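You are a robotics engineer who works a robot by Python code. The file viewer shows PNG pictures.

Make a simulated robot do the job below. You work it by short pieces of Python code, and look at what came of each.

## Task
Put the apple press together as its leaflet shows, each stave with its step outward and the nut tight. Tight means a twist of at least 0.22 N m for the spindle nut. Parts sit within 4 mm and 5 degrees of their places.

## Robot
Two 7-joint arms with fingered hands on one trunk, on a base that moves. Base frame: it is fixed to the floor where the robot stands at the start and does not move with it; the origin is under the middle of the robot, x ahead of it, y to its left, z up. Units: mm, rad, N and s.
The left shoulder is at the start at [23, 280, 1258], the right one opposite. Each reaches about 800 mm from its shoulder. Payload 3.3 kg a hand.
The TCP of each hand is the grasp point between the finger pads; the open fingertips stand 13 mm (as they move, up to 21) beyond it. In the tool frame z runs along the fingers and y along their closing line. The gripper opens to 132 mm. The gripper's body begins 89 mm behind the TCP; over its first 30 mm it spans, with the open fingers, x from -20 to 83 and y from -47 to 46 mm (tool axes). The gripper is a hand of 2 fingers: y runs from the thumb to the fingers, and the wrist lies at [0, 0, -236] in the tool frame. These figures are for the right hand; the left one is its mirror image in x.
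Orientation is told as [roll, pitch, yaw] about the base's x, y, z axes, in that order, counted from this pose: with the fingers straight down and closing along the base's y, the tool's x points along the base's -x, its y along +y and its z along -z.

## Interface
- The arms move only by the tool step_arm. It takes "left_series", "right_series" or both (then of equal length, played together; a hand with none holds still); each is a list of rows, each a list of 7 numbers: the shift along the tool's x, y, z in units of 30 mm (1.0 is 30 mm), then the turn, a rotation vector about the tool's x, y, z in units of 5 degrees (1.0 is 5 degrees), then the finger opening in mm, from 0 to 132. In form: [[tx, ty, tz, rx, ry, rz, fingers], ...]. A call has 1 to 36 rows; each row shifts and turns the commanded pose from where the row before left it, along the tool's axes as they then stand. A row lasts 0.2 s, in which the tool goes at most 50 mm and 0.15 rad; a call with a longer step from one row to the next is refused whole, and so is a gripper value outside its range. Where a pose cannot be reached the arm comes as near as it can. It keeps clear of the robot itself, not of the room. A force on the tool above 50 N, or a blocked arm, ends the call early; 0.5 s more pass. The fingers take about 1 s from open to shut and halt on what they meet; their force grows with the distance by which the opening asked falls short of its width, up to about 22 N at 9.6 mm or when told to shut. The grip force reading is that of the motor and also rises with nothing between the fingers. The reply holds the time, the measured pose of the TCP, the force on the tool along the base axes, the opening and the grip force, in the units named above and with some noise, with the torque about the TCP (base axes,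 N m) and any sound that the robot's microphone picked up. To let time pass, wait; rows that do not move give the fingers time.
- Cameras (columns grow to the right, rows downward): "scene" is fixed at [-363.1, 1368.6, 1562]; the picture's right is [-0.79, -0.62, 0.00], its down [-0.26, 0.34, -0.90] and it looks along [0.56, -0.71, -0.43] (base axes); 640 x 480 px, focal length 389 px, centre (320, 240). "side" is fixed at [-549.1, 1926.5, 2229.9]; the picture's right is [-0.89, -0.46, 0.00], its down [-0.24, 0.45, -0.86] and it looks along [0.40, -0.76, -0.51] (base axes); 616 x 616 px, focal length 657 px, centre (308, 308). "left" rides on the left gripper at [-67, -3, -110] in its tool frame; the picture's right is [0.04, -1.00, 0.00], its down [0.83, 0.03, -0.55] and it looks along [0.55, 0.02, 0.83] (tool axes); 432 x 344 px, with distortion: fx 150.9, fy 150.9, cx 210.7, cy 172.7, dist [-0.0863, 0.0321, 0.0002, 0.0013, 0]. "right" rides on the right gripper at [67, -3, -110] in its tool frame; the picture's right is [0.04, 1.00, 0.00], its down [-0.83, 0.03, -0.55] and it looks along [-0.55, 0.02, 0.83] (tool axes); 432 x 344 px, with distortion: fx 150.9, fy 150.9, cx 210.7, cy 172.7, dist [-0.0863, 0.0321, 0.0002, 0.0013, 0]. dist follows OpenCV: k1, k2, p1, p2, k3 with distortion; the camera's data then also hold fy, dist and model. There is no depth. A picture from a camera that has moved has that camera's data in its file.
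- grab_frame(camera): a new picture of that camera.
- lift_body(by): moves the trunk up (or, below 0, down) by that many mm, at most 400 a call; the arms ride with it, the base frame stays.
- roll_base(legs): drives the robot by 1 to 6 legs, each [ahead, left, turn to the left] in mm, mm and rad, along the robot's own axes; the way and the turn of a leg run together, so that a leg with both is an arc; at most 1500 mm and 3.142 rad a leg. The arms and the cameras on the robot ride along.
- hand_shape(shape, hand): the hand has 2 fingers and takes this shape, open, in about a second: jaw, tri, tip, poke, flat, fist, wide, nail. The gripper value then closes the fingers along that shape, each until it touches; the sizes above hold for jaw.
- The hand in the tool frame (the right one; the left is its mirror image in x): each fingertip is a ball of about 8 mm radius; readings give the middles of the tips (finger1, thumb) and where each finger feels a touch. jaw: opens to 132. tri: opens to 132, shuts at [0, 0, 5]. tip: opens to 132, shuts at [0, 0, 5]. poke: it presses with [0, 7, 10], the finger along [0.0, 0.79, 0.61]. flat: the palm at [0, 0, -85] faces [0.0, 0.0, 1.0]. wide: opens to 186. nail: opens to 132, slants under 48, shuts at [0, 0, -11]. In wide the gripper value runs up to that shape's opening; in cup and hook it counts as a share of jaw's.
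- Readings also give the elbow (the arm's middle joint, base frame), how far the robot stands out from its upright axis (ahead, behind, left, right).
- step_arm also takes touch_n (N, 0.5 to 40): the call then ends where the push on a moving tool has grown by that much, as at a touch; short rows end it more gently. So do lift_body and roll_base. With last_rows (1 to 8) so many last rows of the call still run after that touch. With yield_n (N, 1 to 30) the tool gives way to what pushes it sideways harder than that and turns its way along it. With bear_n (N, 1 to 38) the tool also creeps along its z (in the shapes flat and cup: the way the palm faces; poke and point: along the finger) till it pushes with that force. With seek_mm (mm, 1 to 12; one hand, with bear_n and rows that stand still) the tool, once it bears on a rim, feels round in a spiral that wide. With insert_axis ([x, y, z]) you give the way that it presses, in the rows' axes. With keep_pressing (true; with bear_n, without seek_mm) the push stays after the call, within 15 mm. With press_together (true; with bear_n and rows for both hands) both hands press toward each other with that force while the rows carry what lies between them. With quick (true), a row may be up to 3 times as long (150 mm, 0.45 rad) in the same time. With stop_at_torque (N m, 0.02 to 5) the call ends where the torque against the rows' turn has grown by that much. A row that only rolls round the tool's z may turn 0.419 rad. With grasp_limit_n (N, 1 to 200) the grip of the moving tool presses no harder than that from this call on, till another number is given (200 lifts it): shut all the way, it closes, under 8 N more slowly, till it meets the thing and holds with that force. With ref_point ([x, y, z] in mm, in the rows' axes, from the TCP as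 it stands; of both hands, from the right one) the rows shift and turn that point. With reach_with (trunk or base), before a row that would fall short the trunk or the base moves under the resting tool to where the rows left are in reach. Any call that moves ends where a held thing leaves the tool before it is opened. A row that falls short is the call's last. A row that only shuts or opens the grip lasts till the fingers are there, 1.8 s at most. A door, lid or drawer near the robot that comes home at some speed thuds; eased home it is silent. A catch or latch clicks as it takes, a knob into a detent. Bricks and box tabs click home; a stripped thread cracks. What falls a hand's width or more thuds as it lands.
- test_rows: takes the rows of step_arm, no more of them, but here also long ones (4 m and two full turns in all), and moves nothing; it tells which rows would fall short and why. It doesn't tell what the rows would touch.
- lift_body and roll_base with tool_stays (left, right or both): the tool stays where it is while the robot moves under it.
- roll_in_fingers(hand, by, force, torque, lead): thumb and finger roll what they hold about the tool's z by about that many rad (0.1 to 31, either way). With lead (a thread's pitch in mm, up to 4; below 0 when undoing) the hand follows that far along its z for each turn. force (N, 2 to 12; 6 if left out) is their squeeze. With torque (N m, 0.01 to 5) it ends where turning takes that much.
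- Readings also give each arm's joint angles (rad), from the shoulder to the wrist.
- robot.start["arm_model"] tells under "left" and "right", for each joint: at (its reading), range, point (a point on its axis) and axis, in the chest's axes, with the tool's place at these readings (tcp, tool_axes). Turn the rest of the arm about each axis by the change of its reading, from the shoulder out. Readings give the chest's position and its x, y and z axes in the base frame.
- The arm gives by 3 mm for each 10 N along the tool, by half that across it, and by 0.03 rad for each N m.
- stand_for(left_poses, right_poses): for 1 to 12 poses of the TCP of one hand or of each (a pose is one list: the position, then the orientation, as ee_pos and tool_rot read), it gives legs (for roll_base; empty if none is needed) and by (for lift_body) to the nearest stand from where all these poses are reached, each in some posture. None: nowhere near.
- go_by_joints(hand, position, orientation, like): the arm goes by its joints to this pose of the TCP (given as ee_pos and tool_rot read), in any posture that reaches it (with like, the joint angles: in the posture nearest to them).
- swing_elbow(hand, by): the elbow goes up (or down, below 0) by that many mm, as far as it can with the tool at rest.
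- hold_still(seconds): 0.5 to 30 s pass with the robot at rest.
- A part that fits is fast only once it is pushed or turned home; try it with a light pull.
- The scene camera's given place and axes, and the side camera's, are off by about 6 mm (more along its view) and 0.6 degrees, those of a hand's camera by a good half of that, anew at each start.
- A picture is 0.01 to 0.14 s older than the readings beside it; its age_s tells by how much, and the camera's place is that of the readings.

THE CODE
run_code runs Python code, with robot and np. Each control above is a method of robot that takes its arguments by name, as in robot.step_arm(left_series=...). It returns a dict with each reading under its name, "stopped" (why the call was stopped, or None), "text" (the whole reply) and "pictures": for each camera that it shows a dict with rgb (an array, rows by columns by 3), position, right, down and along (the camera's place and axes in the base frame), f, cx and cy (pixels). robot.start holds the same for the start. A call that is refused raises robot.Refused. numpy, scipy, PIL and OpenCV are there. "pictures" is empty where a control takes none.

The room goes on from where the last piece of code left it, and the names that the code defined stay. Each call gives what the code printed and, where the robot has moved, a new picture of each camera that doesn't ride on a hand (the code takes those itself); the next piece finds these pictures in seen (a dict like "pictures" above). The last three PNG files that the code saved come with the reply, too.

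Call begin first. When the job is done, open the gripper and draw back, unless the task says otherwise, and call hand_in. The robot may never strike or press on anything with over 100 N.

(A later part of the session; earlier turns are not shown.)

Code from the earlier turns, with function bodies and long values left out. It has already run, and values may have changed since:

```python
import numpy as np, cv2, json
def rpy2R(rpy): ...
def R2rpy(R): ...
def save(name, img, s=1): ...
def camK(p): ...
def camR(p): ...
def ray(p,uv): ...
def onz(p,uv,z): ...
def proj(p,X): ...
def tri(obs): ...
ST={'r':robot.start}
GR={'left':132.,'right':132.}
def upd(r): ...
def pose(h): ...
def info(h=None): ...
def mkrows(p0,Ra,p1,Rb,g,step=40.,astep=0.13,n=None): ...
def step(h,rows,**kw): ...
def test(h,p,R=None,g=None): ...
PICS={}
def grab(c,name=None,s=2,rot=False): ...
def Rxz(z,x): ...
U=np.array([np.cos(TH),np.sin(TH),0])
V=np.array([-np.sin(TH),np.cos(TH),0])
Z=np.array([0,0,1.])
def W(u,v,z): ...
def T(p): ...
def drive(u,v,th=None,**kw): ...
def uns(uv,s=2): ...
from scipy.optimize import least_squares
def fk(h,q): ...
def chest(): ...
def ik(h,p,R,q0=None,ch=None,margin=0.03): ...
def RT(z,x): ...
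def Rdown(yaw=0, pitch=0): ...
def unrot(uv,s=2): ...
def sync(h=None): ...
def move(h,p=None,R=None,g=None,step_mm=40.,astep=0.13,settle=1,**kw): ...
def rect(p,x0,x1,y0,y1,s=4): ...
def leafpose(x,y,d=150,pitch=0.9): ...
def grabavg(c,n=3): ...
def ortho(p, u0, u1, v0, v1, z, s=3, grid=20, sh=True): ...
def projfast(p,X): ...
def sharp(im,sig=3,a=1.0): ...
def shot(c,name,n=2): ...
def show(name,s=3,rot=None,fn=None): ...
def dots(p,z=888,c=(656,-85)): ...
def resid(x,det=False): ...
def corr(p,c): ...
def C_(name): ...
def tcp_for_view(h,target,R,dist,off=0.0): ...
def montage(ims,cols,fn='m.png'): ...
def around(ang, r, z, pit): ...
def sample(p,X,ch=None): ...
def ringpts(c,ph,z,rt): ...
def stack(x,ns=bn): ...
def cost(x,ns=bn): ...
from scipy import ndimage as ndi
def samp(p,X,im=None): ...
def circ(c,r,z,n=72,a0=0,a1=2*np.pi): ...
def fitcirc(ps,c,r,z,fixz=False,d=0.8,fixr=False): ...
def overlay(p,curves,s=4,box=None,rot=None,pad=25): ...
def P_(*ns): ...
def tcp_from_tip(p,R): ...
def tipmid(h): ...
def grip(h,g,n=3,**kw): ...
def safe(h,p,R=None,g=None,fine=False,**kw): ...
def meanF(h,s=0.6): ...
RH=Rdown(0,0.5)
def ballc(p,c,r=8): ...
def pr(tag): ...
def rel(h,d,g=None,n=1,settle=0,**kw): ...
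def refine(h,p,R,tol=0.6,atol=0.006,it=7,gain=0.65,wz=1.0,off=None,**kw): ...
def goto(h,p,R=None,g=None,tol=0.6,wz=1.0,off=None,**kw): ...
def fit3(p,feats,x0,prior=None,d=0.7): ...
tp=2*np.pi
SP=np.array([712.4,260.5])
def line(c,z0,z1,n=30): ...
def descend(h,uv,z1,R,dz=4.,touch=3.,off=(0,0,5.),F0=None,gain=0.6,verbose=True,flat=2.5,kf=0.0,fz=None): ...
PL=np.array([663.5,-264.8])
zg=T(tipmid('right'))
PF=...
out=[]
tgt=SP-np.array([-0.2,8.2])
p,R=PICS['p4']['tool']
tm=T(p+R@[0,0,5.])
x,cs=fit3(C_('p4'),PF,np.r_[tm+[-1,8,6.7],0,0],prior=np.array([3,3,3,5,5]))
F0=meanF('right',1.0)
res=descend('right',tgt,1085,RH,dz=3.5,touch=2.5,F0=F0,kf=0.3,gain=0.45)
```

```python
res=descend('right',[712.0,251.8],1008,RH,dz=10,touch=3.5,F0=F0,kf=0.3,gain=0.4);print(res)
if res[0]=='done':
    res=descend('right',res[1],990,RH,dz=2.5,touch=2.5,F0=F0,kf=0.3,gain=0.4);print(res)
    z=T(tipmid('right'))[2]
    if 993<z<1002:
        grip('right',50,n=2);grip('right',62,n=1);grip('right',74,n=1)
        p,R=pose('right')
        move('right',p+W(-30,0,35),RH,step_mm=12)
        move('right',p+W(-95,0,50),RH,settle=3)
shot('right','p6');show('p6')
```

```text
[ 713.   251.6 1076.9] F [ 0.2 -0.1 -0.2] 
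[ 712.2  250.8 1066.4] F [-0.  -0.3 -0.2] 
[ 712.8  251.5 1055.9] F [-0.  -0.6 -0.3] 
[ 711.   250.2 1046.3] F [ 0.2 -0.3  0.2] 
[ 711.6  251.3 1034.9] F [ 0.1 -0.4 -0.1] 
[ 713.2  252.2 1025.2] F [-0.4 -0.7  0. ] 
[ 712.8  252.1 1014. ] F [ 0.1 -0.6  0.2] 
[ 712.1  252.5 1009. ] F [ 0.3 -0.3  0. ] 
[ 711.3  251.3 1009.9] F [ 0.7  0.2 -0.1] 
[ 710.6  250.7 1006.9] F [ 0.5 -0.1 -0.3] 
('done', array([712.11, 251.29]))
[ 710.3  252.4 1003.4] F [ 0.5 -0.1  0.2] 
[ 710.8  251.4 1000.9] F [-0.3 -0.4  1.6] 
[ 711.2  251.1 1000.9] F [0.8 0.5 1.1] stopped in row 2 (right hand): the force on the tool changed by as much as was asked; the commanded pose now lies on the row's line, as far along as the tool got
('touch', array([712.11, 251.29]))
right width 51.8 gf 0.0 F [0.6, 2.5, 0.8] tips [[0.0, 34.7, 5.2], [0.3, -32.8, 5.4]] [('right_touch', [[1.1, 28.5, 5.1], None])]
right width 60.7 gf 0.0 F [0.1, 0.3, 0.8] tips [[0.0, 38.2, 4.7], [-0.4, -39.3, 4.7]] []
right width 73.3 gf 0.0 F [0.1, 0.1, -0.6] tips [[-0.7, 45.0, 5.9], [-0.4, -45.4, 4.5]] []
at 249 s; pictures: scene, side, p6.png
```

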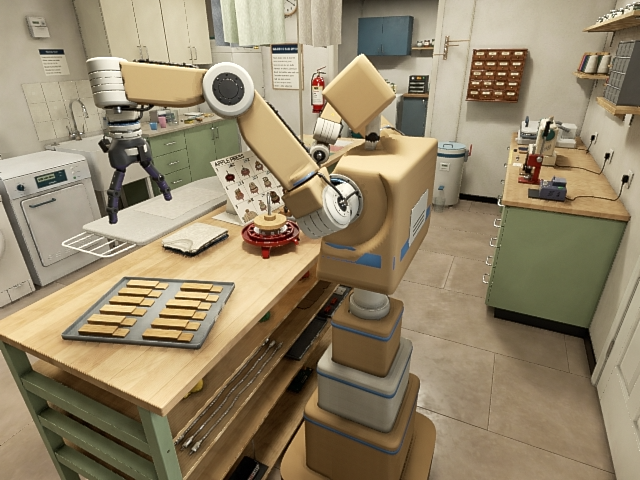

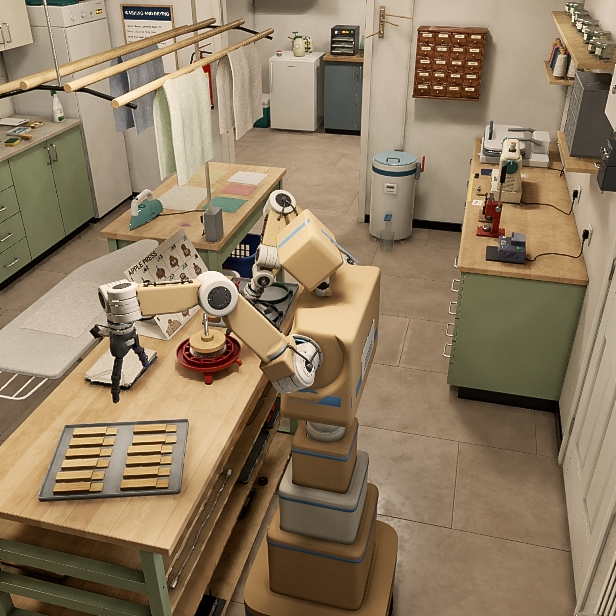

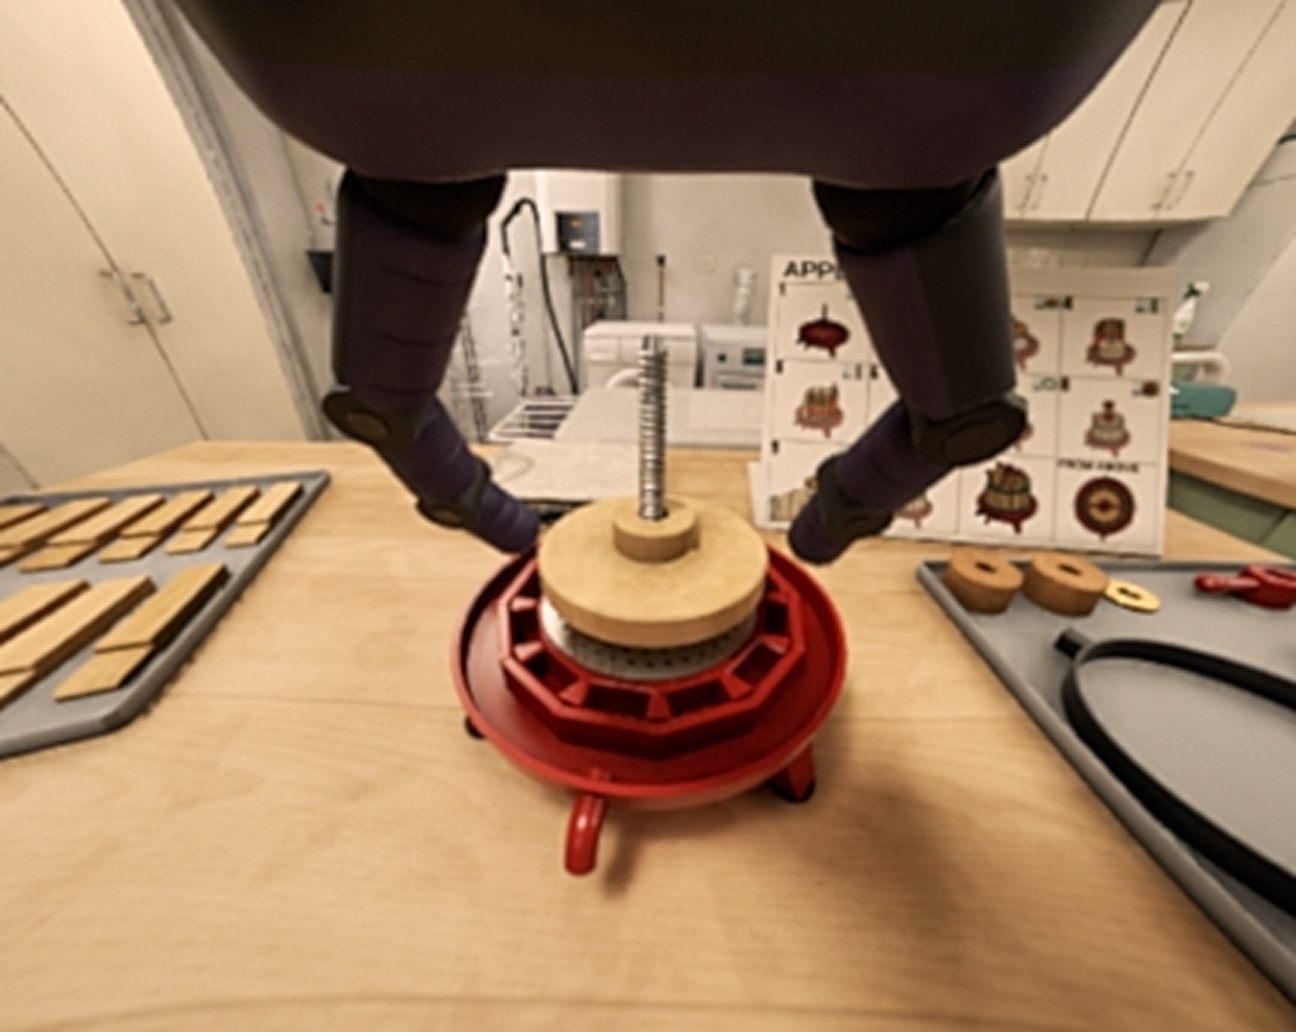

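```python
safe('right',W(600,280,1130),Rdown(0,0.1))
SC=W(735,760,890)
def viewseq(h,lst,C):
    for n,yaw,pit,d,off in lst:
        R=Rdown(yaw,pit);p=tcp_for_view(h,C,R,d,off)
        t=test(h,p,R);print(n,T(p),t[:120].replace('\n',' '))
        if t.startswith('every'):
            r=move(h,p,R,settle=4)
            if r['stopped']: break
            if n: shot(h,n)
viewseq('left',[('l_a',0,0.25,300,0.25),('l_b',0.8,0.15,260,0.3),('l_c',1.5,0.0,260,0.3),('l_d',2.3,0,260,0.3)],SC)
info('left')
montage([PICS[n]['rgb'] for n in ['l_a','l_b','l_c','l_d'] if n in PICS],2)
```

```text
l_a [ 722.83  763.   1065.75] every row is in reach left fingertips at the last pose, as now bent (base frame): [[527.0, 973.0, 1062.0], [559.0, 827.0
l_b [ 722.56  751.5  1028.85] left hand would fall short: row 2, 3, 4, 5, 6, 7 (row 2: the arm would meet the robot's body; short by 2.0 mm and 0.052 
l_c [ 732.44  766.35 1029.5 ] every row is in reach left fingertips at the last pose, as now bent (base frame): [[475.0, 897.0, 1027.0], [622.0, 918.0
SHORT [-3.9   3.41  1.5 ] 0.008
l_d [ 728.66  762.59 1029.5 ] every row is in reach left fingertips at the last pose, as now bent (base frame): [[506.0, 841.0, 1026.0], [593.0, 962.0
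left pos [550.1, 901.3, 1030.7] rot [0.0, -0.001, 2.516] F [-0.2, 0.2, 0.3] M [-0.01, -0.01, -0.01] w 131.7 gf 0.0 q [2.08, -0.216, 2.332, 1.239, 1.105, 0.66, 1.306]
t 259.6 base [142.8, 482.9, 0.221] chest [149.2, 483.7, 1257.0] stopped None
at 260 s; pictures: scene, side, m.png
```

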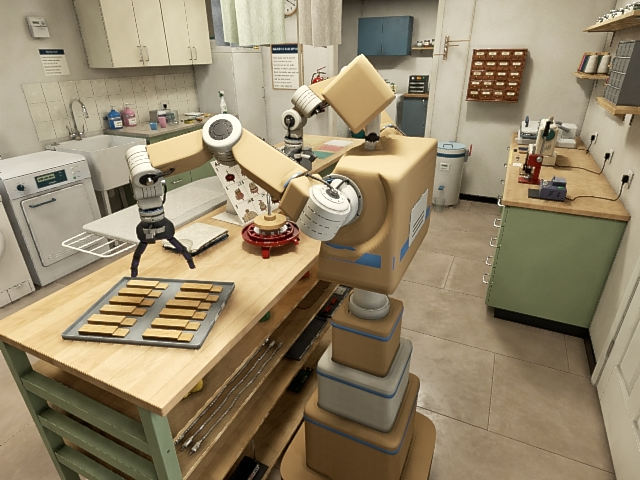

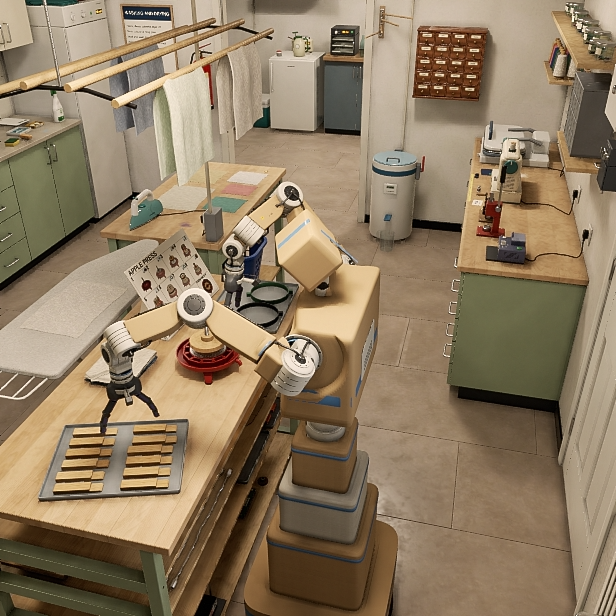

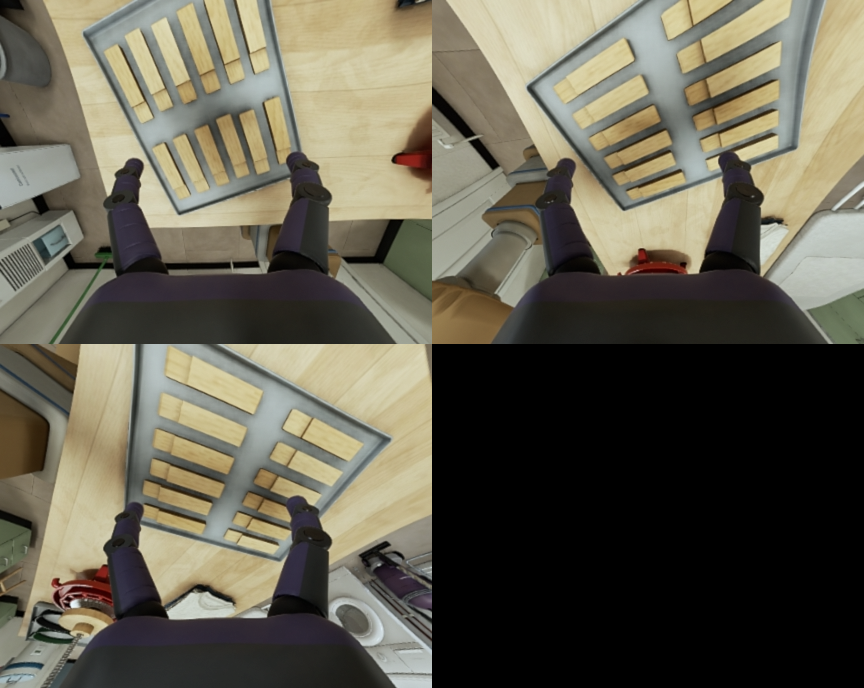

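```python
viewseq('left',[('l_e',3.0,0.0,240,0.3),(None,2.0,0,240,0.3),(None,1.2,0,240,0.3),('l_f',0.35,0.0,210,0.2),('l_g',-0.6,0,240,0.3),('l_h',-1.4,0,240,0.3),(None,-0.5,0,240,0.3),('l_i',0.35,0.5,240,0.5)],W(690,740,890))
LN=[n for n in ['l_a','l_c','l_d','l_e','l_f','l_g','l_h','l_i'] if n in PICS]
montage([ortho(PICS[n],530,980,560,1000,896,1.25,grid=50) for n in LN],3)
show('l_f')
```

```text
l_e [ 689.05  737.1  1010.3 ] every row is in reach left fingertips at the last pose, as now bent (base frame): [[521.0, 793.0, 1005.0], [509.0, 942.0
SHORT [5.81 3.69 3.6 ] 0.111
None [ 687.05  739.23 1010.3 ] every row is in reach left fingertips at the last pose, as now bent (base frame): [[454.0, 825.0, 1005.0], [574.0, 914.0
None [ 687.4   741.58 1010.3 ] every row is in reach left fingertips at the last pose, as now bent (base frame): [[439.0, 882.0, 1006.0], [586.0, 858.0
l_f [700.16 746.9  974.61] every row is in reach left fingertips at the last pose, as now bent (base frame): [[484.0, 940.0, 971.0], [563.0, 814.0,
l_g [ 692.13  742.18 1010.3 ] every row is in reach left fingertips at the last pose, as now bent (base frame): [[544.0, 942.0, 1004.0], [489.0, 804.0
l_h [ 693.05  739.99 1010.3 ] every row is in reach left fingertips at the last pose, as now bent (base frame): [[586.0, 900.0, 1006.0], [448.0, 844.0
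None [ 691.9   742.38 1010.3 ] every row is in reach left fingertips at the last pose, as now bent (base frame): [[539.0, 945.0, 1005.0], [496.0, 802.0
l_i [592.42 707.58 980.99] left hand would fall short: row 1, 2, 3, 4, 5, 6, 7, 8 (row 1: the arm would meet the robot's body; short by 13.0 mm and
at 275 s; pictures: scene, side, m.png, l_f.png
```

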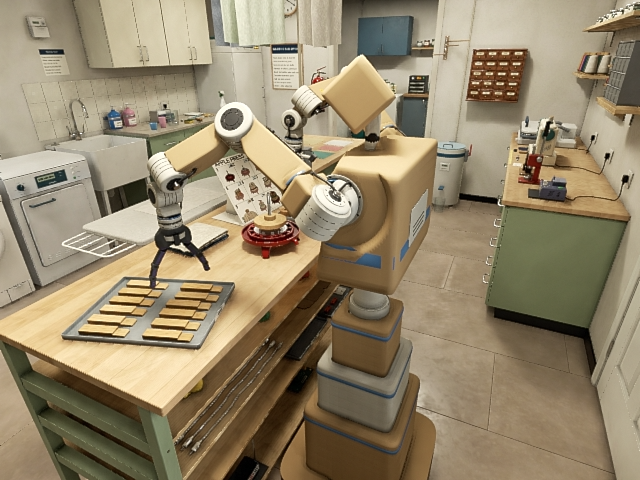

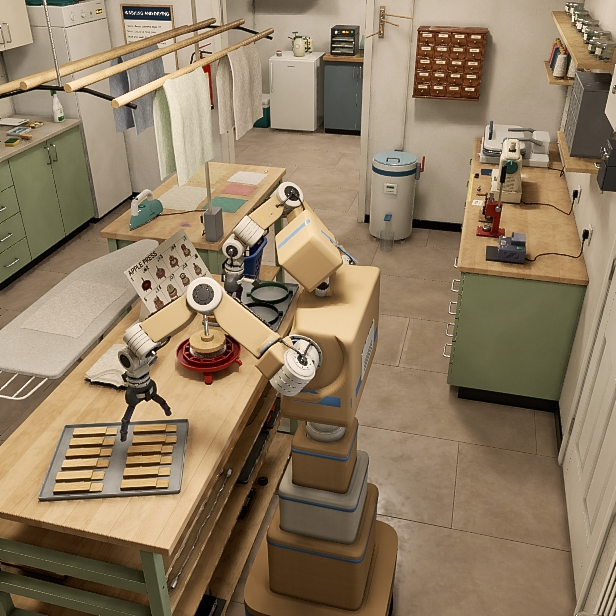

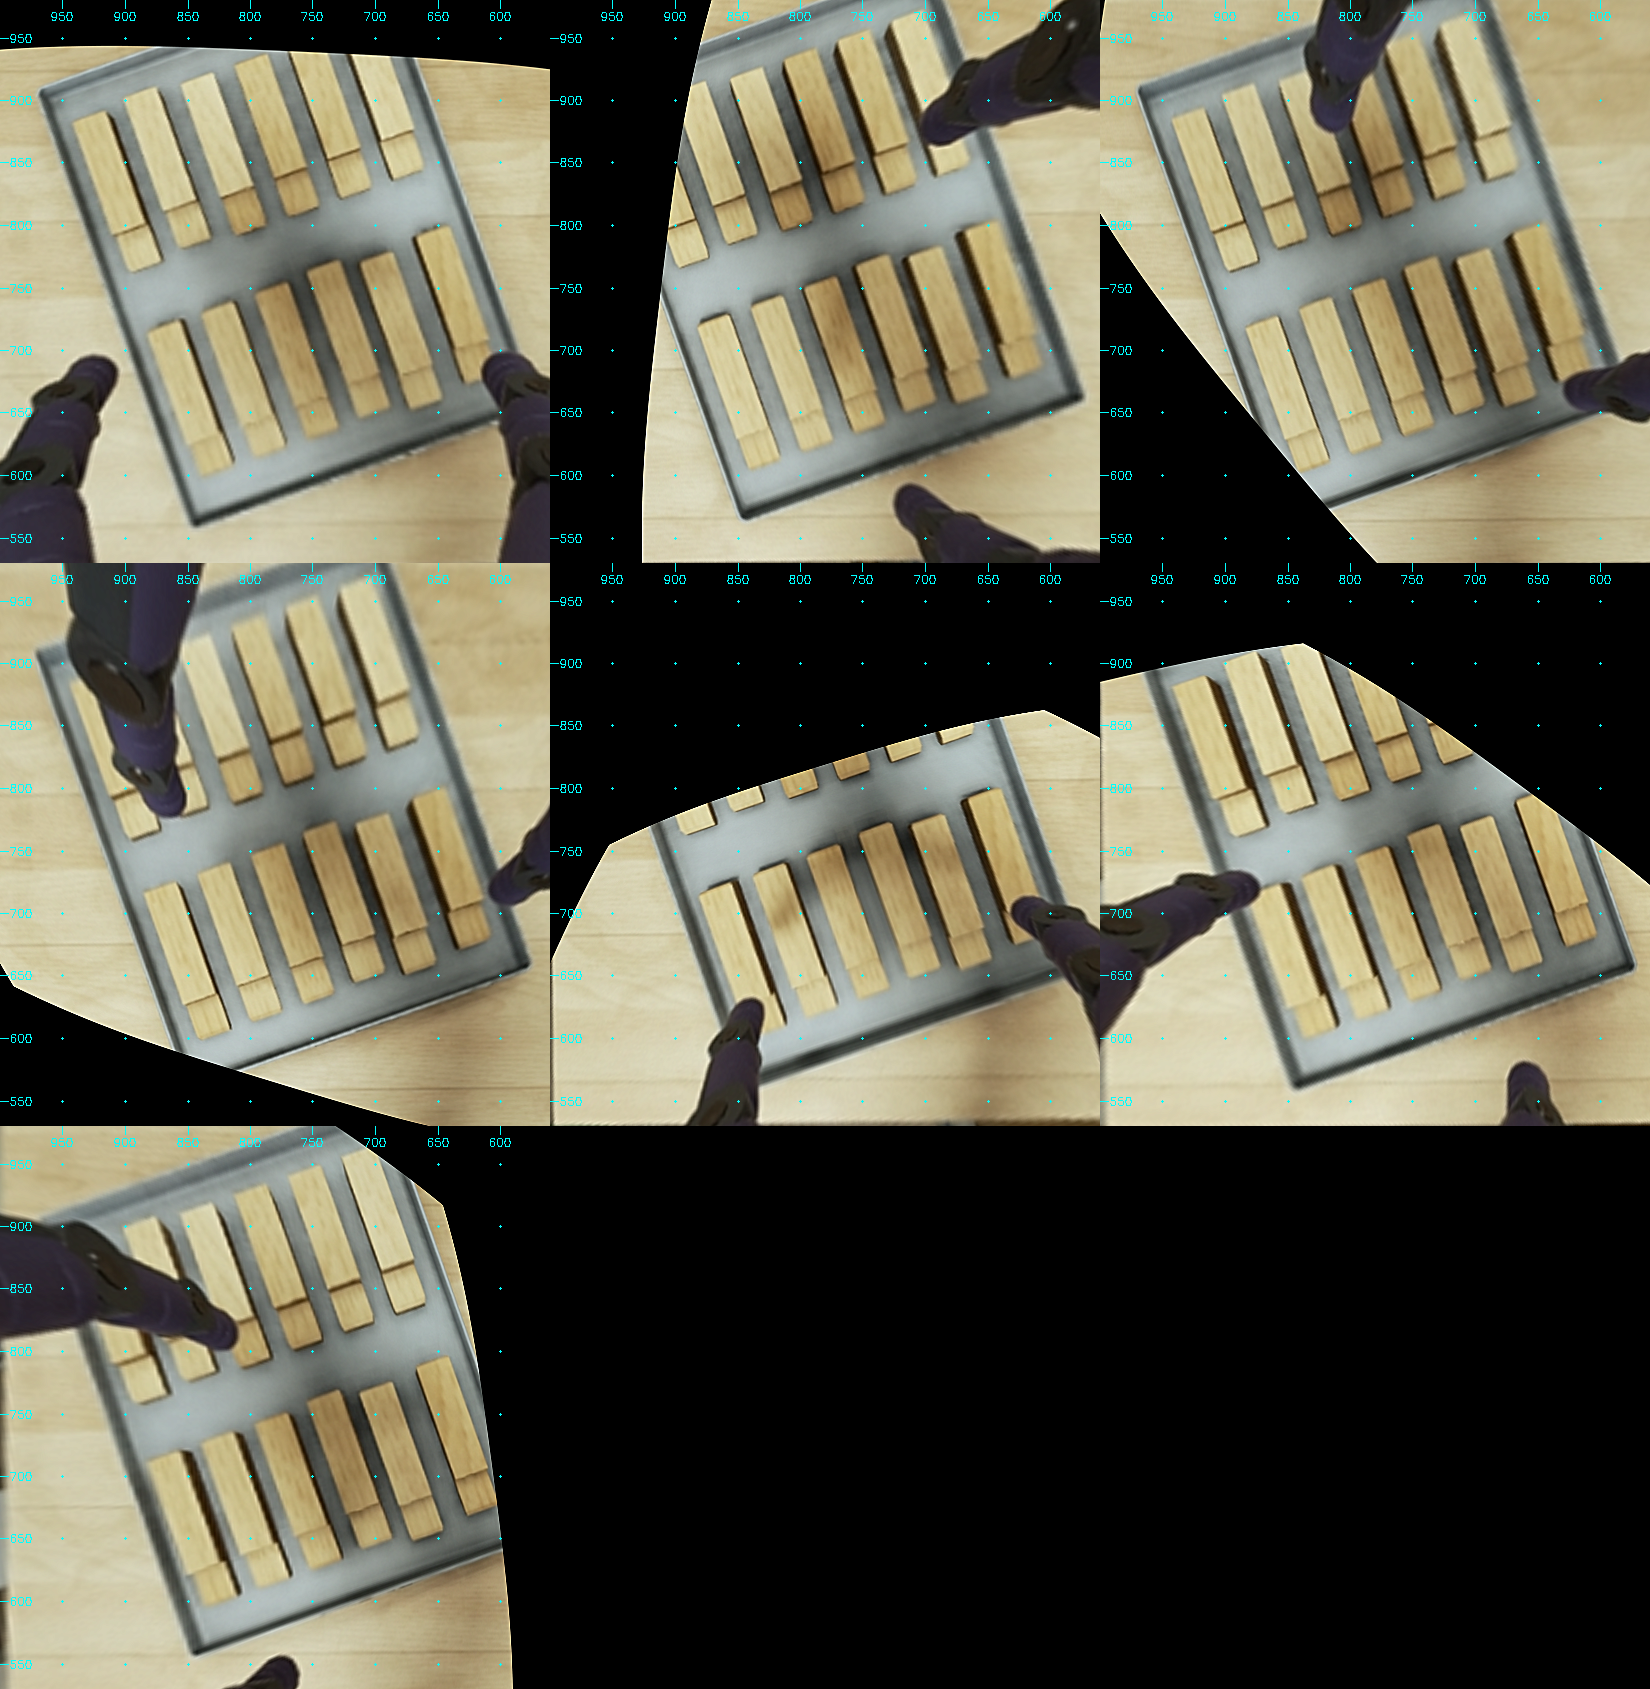

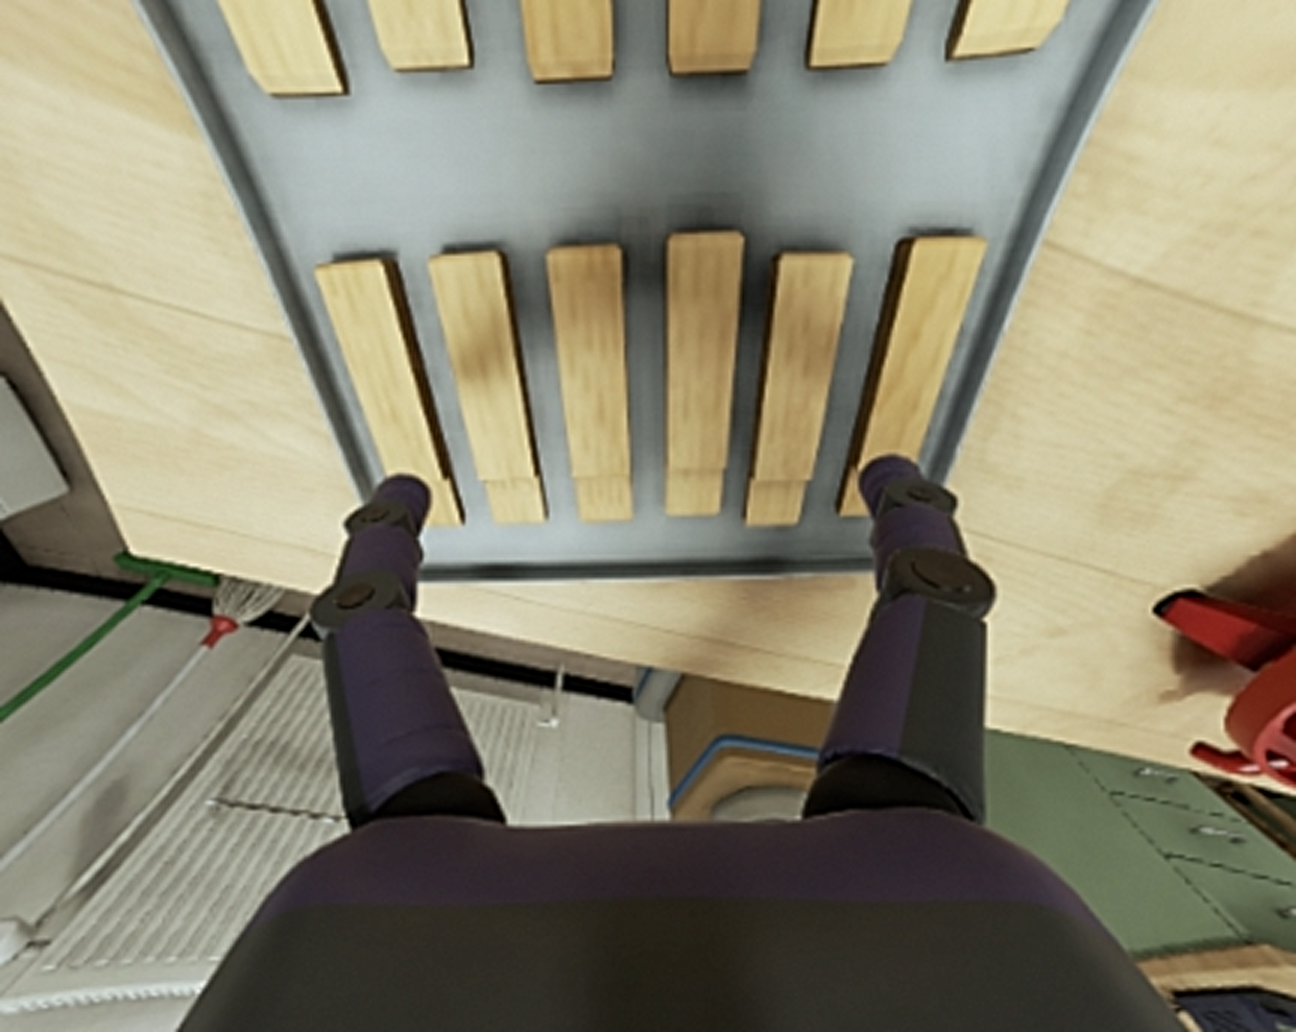

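```python
def fingerplane(p,s=4):
    pt,R=p['tool'];ys,zs=np.meshgrid(np.arange(-75,75,1/s),np.arange(-80,30,1/s))
    X=pt+ys.reshape(-1,1)*R[:,1]+zs.reshape(-1,1)*R[:,2]
    uv=projfast(p,X).reshape(ys.shape+(2,)).astype(np.float32)
    im=cv2.remap(p['rgb'],uv[...,0],uv[...,1],cv2.INTER_CUBIC)
    im=(255*(im/255.)**0.7).astype(np.uint8)
    for y in range(-70,71,10):
        for z in range(-80,30,10): cv2.circle(im,((y+75)*s,(z+80)*s),2 if y==0 or z==0 else 1,(0,255,0),-1)
    return im
safe('left',W(690,740,1040),Rdown(0,0))
ims=[]
for sh,gs in [('jaw',[34,8]),('tip',[34,8]),('nail',[34,8]),('wide',[34,8]),('tri',[34])]:
    r=upd(robot.hand_shape(shape=sh,hand='left'))
    for g in gs:
        r=grip('left',g,n=3);im=fingerplane(shot('left','f_%s%d'%(sh,g)),3);cv2.putText(im,sh+str(g),(5,20),0,0.7,(255,255,0),2);ims.append(im)
r=upd(robot.hand_shape(shape='jaw',hand='left'));GR['left']=132
montage(ims,3)
```

```text
left width 33.7 gf 0.0 F [0.2, -0.3, -0.2] tips [[0.1, 23.7, 5.4], [-0.2, -24.8, 3.3]] []
left width 9.0 gf 0.0 F [0.4, 0.1, -0.5] tips [[0.7, 11.7, 5.0], [0.7, -13.1, 4.8]] []
left width 33.0 gf 0.2 F [0.8, -0.6, 0.1] tips [[-0.4, 23.2, 5.5], [0.0, -24.6, 4.1]] []
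left width 8.6 gf 0.0 F [-0.6, 0.3, 0.4] tips [[0.2, 10.8, 5.5], [-0.1, -12.2, 3.7]] []
left width 32.8 gf 0.1 F [0.5, -0.5, -0.6] tips [[0.5, 23.6, -10.1], [0.3, -26.0, -12.3]] []
left width 7.2 gf 0.1 F [-0.1, 0.7, 0.3] tips [[-0.2, 12.3, -11.0], [-0.3, -12.0, -11.2]] []
left width 33.6 gf 0.0 F [0.3, -0.4, 0.2] tips [[0.0, 25.7, 5.6], [-0.2, -25.1, 5.4]] []
left width 7.9 gf 0.1 F [-0.3, 0.8, -0.1] tips [[-0.5, 11.5, 5.0], [0.5, -12.5, 5.5]] []
left width 33.3 gf 0.0 F [0.0, 0.4, -0.5] tips [[0.4, 23.8, 5.0], [-0.1, -26.6, 5.2]] []
at 301 s; pictures: scene, side, m.png
```

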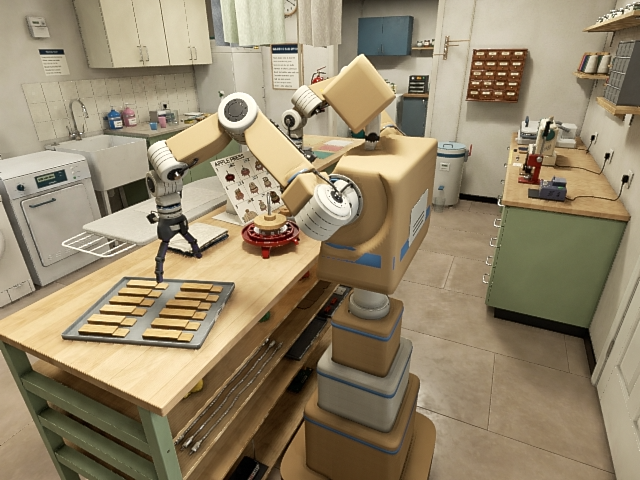

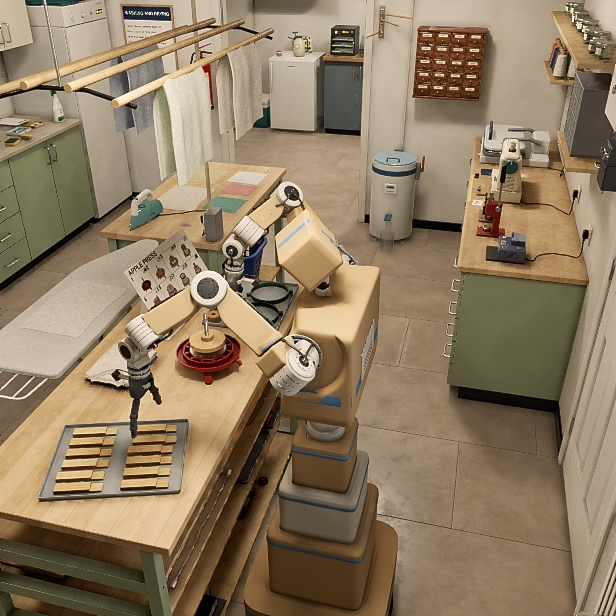

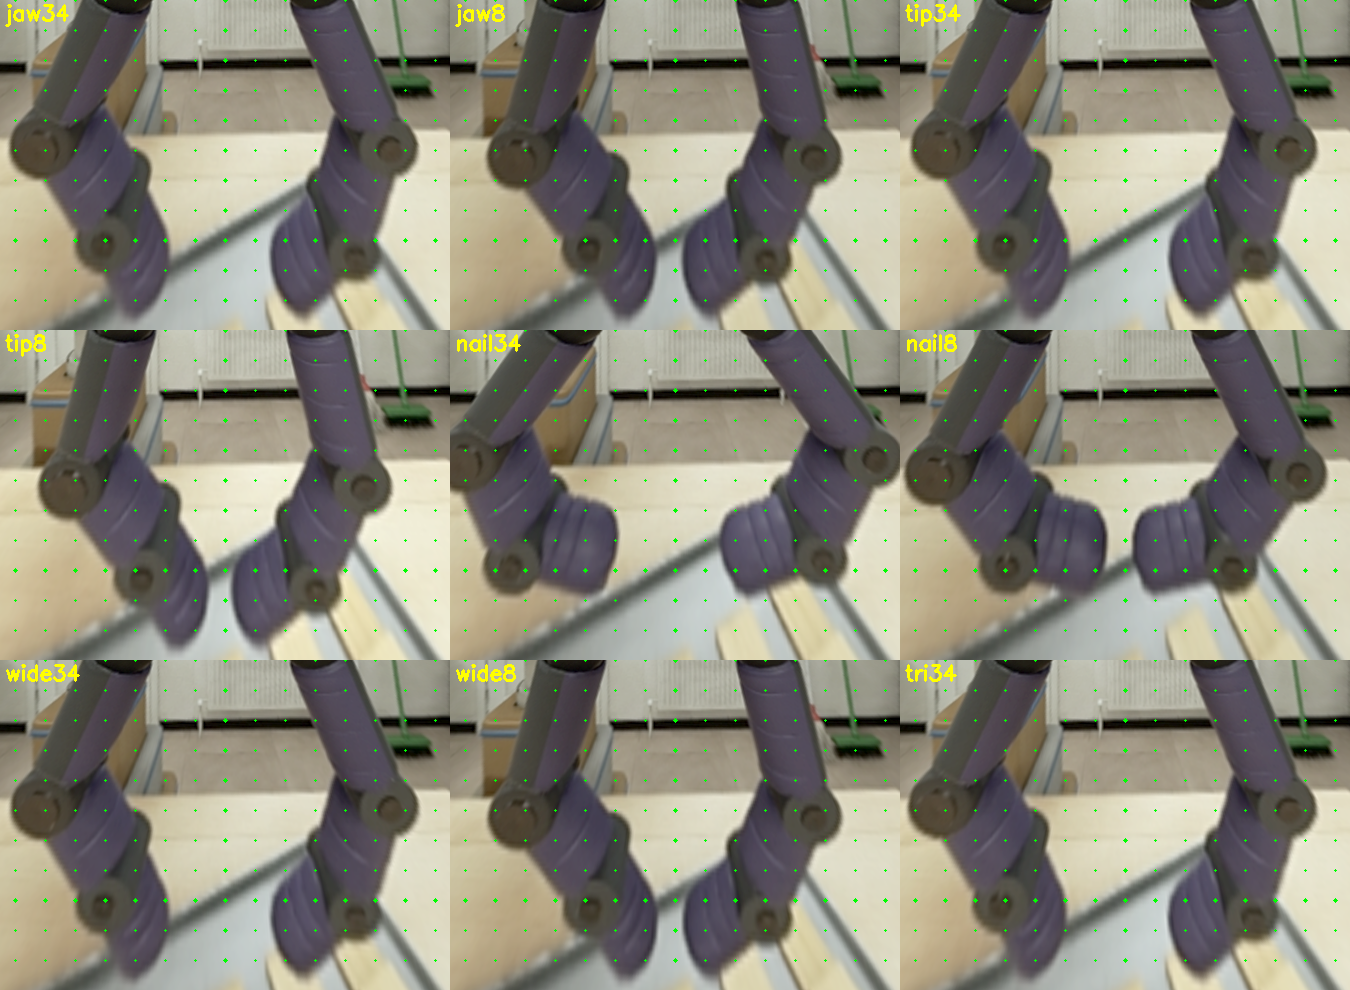

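```python
src=r'''
def stave_pts(s,D):
    """s=(u,v,theta) of the foot's middle, theta: direction from foot to top. D=(w,L1,L,z1,z2). Returns points, outward normals"""
    w,L1,L,z1,z2=D[:5];a=np.array([np.cos(s[2]),np.sin(s[2])]);b=np.array([-a[1],a[0]]);P=[];N=[]
    for sg in (-1,1):
        for t in np.linspace(8,L1-8,7): P.append((t,sg*w/2,z1));N.append((0,sg))
    for t in (-7,0,7): P.append((0,t,z1));N.append((-1,0))
    for t in (-6,0,6): P.append((L,t,z2));N.append((1,0))
    P=np.array(P);N=np.array(N)
    uv=np.array(s[:2])+P[:,0:1]*a+P[:,1:2]*b;n=N[:,0:1]*a+N[:,1:2]*b
    return uv[:,0:1]*U+uv[:,1:2]*V+P[:,2:3]*Z, n[:,0:1]*U+n[:,1:2]*V
def find_edges(p,X,N,rng=5.):
    im=p['rgb'].astype(np.float32);sig=2*im[...,0]-im[...,2];yel=(im[...,0]-im[...,2])/(im[...,0]+10)
    ts=np.arange(-rng-1,rng+1.01,0.25)
    Q=(X[:,None,:]+ts[None,:,None]*N[:,None,:]).reshape(-1,3);uv=projfast(p,Q)
    S=ndi.map_coordinates(sig,[uv[:,1],uv[:,0]],order=3,mode='nearest').reshape(len(X),-1)
    G=-ndi.gaussian_filter1d(S,2,axis=1,order=1)*4
    k=np.argmax(G[:,4:-4],1)+4;i=np.arange(len(X))
    den=G[i,k-1]-2*G[i,k]+G[i,k+1];t=ts[k]+0.25*np.clip(0.5*(G[i,k-1]-G[i,k+1])/np.where(abs(den)>1e-6,den,-1),-1,1)
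    E=X+t[:,None]*N;e=projfast(p,E);ui=projfast(p,E-3*N);uo=projfast(p,E+5*N)
    Xc=(X-np.array(p['position']))@camR(p).T
    ok=(G[i,k]>15)&(k>4)&(k<len(ts)-5)&(e[:,0]>4)&(e[:,0]<427)&(e[:,1]>4)&(e[:,1]<262)&(Xc[:,2]>0.45*np.linalg.norm(Xc,axis=1))
    ok&=ndi.map_coordinates(yel,[ui[:,1],ui[:,0]],order=1,mode='nearest')>0.22
    fm=(np.abs(e[:,0]-135)<32)|(np.abs(e[:,0]-300)<32)
    if p.get('mask',True): ok&=~(fm&(e[:,1]>148))
    tn=projfast(p,E+np.cross(Z,N))-e;tn/=np.linalg.norm(tn,axis=1,keepdims=True)
    return e,np.c_[tn[:,1],-tn[:,0]],ok
'''
open('lib12.py','w').write(src); exec(src)
# foot middles read from the rectified picture l_a (1.25 px per mm)
feet=[(166,323),(220,303),(272,286),(325,262),(377,253),(432,229),(90,114),(143,91),(198,76),(250,60),(305,43),(357,28)]
S0=np.array([[980-y/1.25,1000-x/1.25,np.pi+0.345] for x,y in feet])
x=np.r_[np.zeros(6),26,95,128,896.5,890.5,S0.ravel()]
for it,rng in enumerate([7,5,3,2.5]):
    c=x[:6];Dm=x[6:11];S_=x[11:].reshape(-1,3)
    X,N=map(np.vstack,zip(*[stave_pts(s_,Dm) for s_ in S_]))
    ED={n:find_edges(corr(PICS[n],c),X,N,rng) for n in LN}
    def resid(x,det=False):
        X=np.vstack([stave_pts(s_,x[6:11])[0] for s_ in x[11:].reshape(-1,3)]);o=[]
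        for n in LN:
            e,nn,ok=ED[n];r_=((projfast(corr(PICS[n],x[:6]),X)-e)*nn).sum(1)[ok];o.append(r_)
            if det: print(n,ok.sum(),round(np.median(np.abs(r_)),2))
        return np.concatenate(o+[x[:3]/0.007,x[3:6]/3,[x[7]-95,(x[9]-x[10]-6)*0.3]])
    x=least_squares(resid,x,loss='cauchy',f_scale=0.4,x_scale='jac',max_nfev=15).x
    print(np.degrees(x[:3]),x[3:11])
resid(x,True);print(x[11:].reshape(-1,3))
XL=x.copy()
X=np.vstack([stave_pts(s_,x[6:11])[0] for s_ in x[11:].reshape(-1,3)])
montage([overlay(corr(PICS[n],x[:6]),[X],3,box=[40,0,400,230]) for n in ['l_a','l_f']],1)
```

```text
[-0.01  0.05 -0.02] [ -0.16  -0.07  -0.17  26.33  94.99 127.87 896.44 890.43]
[ 0.01 -0.1   0.03] [ -2.41  -0.45  -0.56  28.08  95.   127.63 895.73 887.37]
[ 0.22 -0.21  0.03] [ -2.95  -3.92   0.24  28.74  95.   130.6  888.25 879.67]
[ 0.2  -0.21  0.04] [ -2.93  -3.79   0.24  28.71  95.01 130.54 888.38 879.83]
l_a 186 0.17
l_c 205 0.26
l_d 182 0.17
l_e 161 0.27
l_f 125 0.28
l_g 163 0.12
l_h 158 0.33
[[720.97 873.83   3.49]
 [736.63 829.83   3.49]
 [752.24 785.81   3.49]
 [770.57 743.15   3.49]
 [777.66 699.9    3.48]
 [799.39 653.75   3.48]
 [891.91 934.51   3.49]
 [911.69 893.07   3.49]
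 [923.43 846.5    3.48]
 [938.91 802.58   3.48]
 [954.68 758.44   3.48]
 [970.46 714.51   3.48]]
at 301 s; pictures: m.png
```

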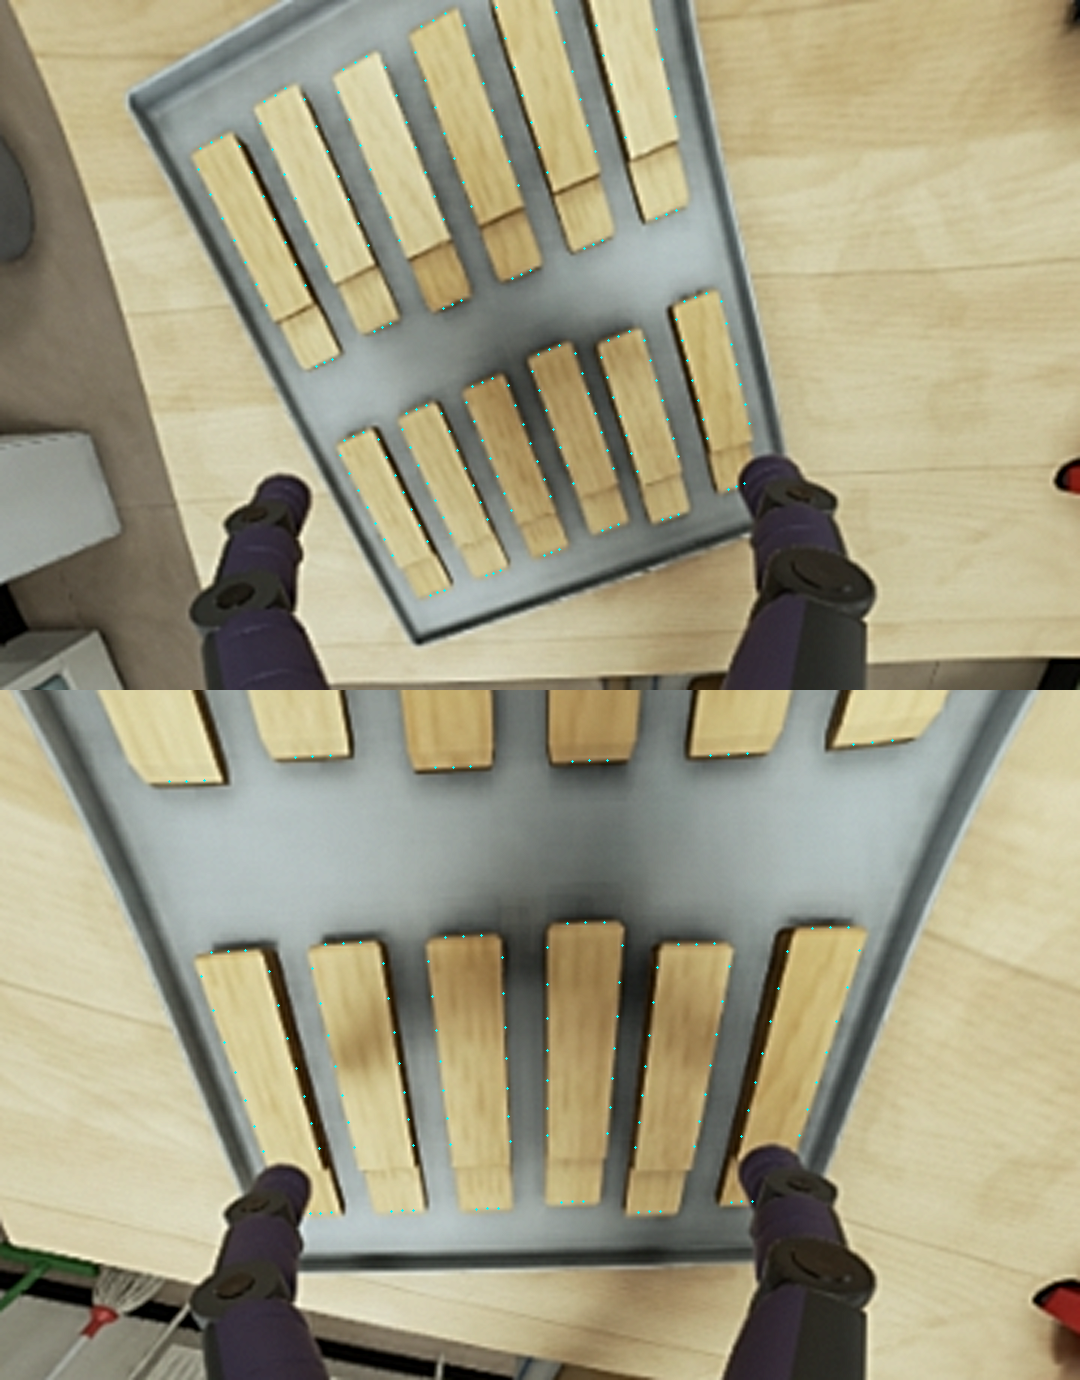

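```python
robot.swing_elbow(hand='left',by=-60); upd(robot.hold_still(seconds=0.5))
for n,p,yaw,pit in [('l_j',(720,900,1030),0,0.1),('l_k',(800,900,1000),0.3,0.6),('l_l',(830,780,1020),0.2,0.75),('l_m',(700,800,1140),0,0.1),('l_n',(720,620,1030),-0.1,0.2),('l_o',(680,760,960),0.34,0)]:
    R=Rdown(yaw,pit);t=test('left',W(*p),R);print(n,t[:150].replace('\n',' '))
    if t.startswith('every'):
        r=move('left',W(*p),R,settle=4)
        if r['stopped']:break
        shot('left',n);LN.append(n)
def fitleft(x,rngs):
    global ED
    for it,rng in enumerate(rngs):
        c=x[:6];Dm=x[6:11];S_=x[11:].reshape(-1,3)
        X,N=map(np.vstack,zip(*[stave_pts(s_,Dm) for s_ in S_]))
        ED={n:find_edges(corr(PICS[n],c),X,N,rng) for n in LN}
        x=least_squares(resid,x,loss='cauchy',f_scale=0.4 if rng<4 else 1.5,x_scale='jac',max_nfev=25).x
        print(np.degrees(x[:3]),x[3:11])
    return x
x=fitleft(XL.copy(),[7,5,3,2.5]);resid(x,True);print(x[11:].reshape(-1,3));XL=x.copy()
info('left')
```

```text
l_j every row is in reach left fingertips at the last pose, as now bent (base frame): [[495.0, 1104.0, 1025.0], [528.0, 960.0, 1025.0]]
l_k every row is in reach left fingertips at the last pose, as now bent (base frame): [[556.0, 1116.0, 995.0], [629.0, 987.0, 995.0]]
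l_l left hand would fall short: row 4 (row 4: the arm would meet the robot's body; short by 19.0 mm and 0.035 rad; another posture of the arm reaches the 
l_m every row is in reach left fingertips at the last pose, as now bent (base frame): [[495.0, 1006.0, 1134.0], [527.0, 861.0, 1134.0]]
l_n left hand would fall short: row 3, 4, 5, 6 (row 3: the arm would meet the robot's body; short by 37.0 mm and 0.017 rad; another posture of the arm rea
l_o every row is in reach left fingertips at the last pose, as now bent (base frame): [[463.0, 950.0, 954.0], [541.0, 825.0, 954.0]]
[-0.    0.06 -0.31] [ -2.47  -0.6   -1.47  28.37  95.12 129.57 893.88 884.83]
[-0.    0.06 -0.31] [ -2.48  -0.56  -1.51  28.36  95.07 129.58 893.97 884.87]
[ 0.03  0.07 -0.34] [ -2.37  -0.51  -1.69  28.39  95.02 129.22 894.23 885.53]
[ 0.03  0.07 -0.34] [ -2.35  -0.54  -1.66  28.39  95.02 129.22 894.19 885.52]
l_a 186 0.63
l_c 206 0.16
l_d 182 0.17
l_e 158 0.17
l_f 124 0.33
l_g 163 0.14
l_h 161 0.38
l_j 152 0.15
l_k 129 0.2
l_m 192 0.17
l_o 109 0.44
[[722.03 872.28   3.48]
 [736.96 828.64   3.48]
 [752.03 784.94   3.48]
 [769.77 742.66   3.48]
 [776.45 699.76   3.47]
 [797.53 653.78   3.47]
 [891.43 931.23   3.48]
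 [910.81 890.1    3.48]
 [921.95 844.     3.47]
 [936.84 800.47   3.48]
 [952.12 756.48   3.47]
 [967.24 713.05   3.48]]
left pos [504.0, 886.2, 958.8] rot [-0.001, -0.006, 0.556] F [-0.3, -0.5, 0.4] M [-0.02, -0.01, 0.0] w 131.0 gf 0.1 q [2.042, -0.323, 2.396, 1.597, 0.887, 0.408, -0.899]
t 311.3 base [142.8, 482.9, 0.221] chest [150.8, 482.2, 1257.0] stopped None
at 311 s; pictures: scene, side
```

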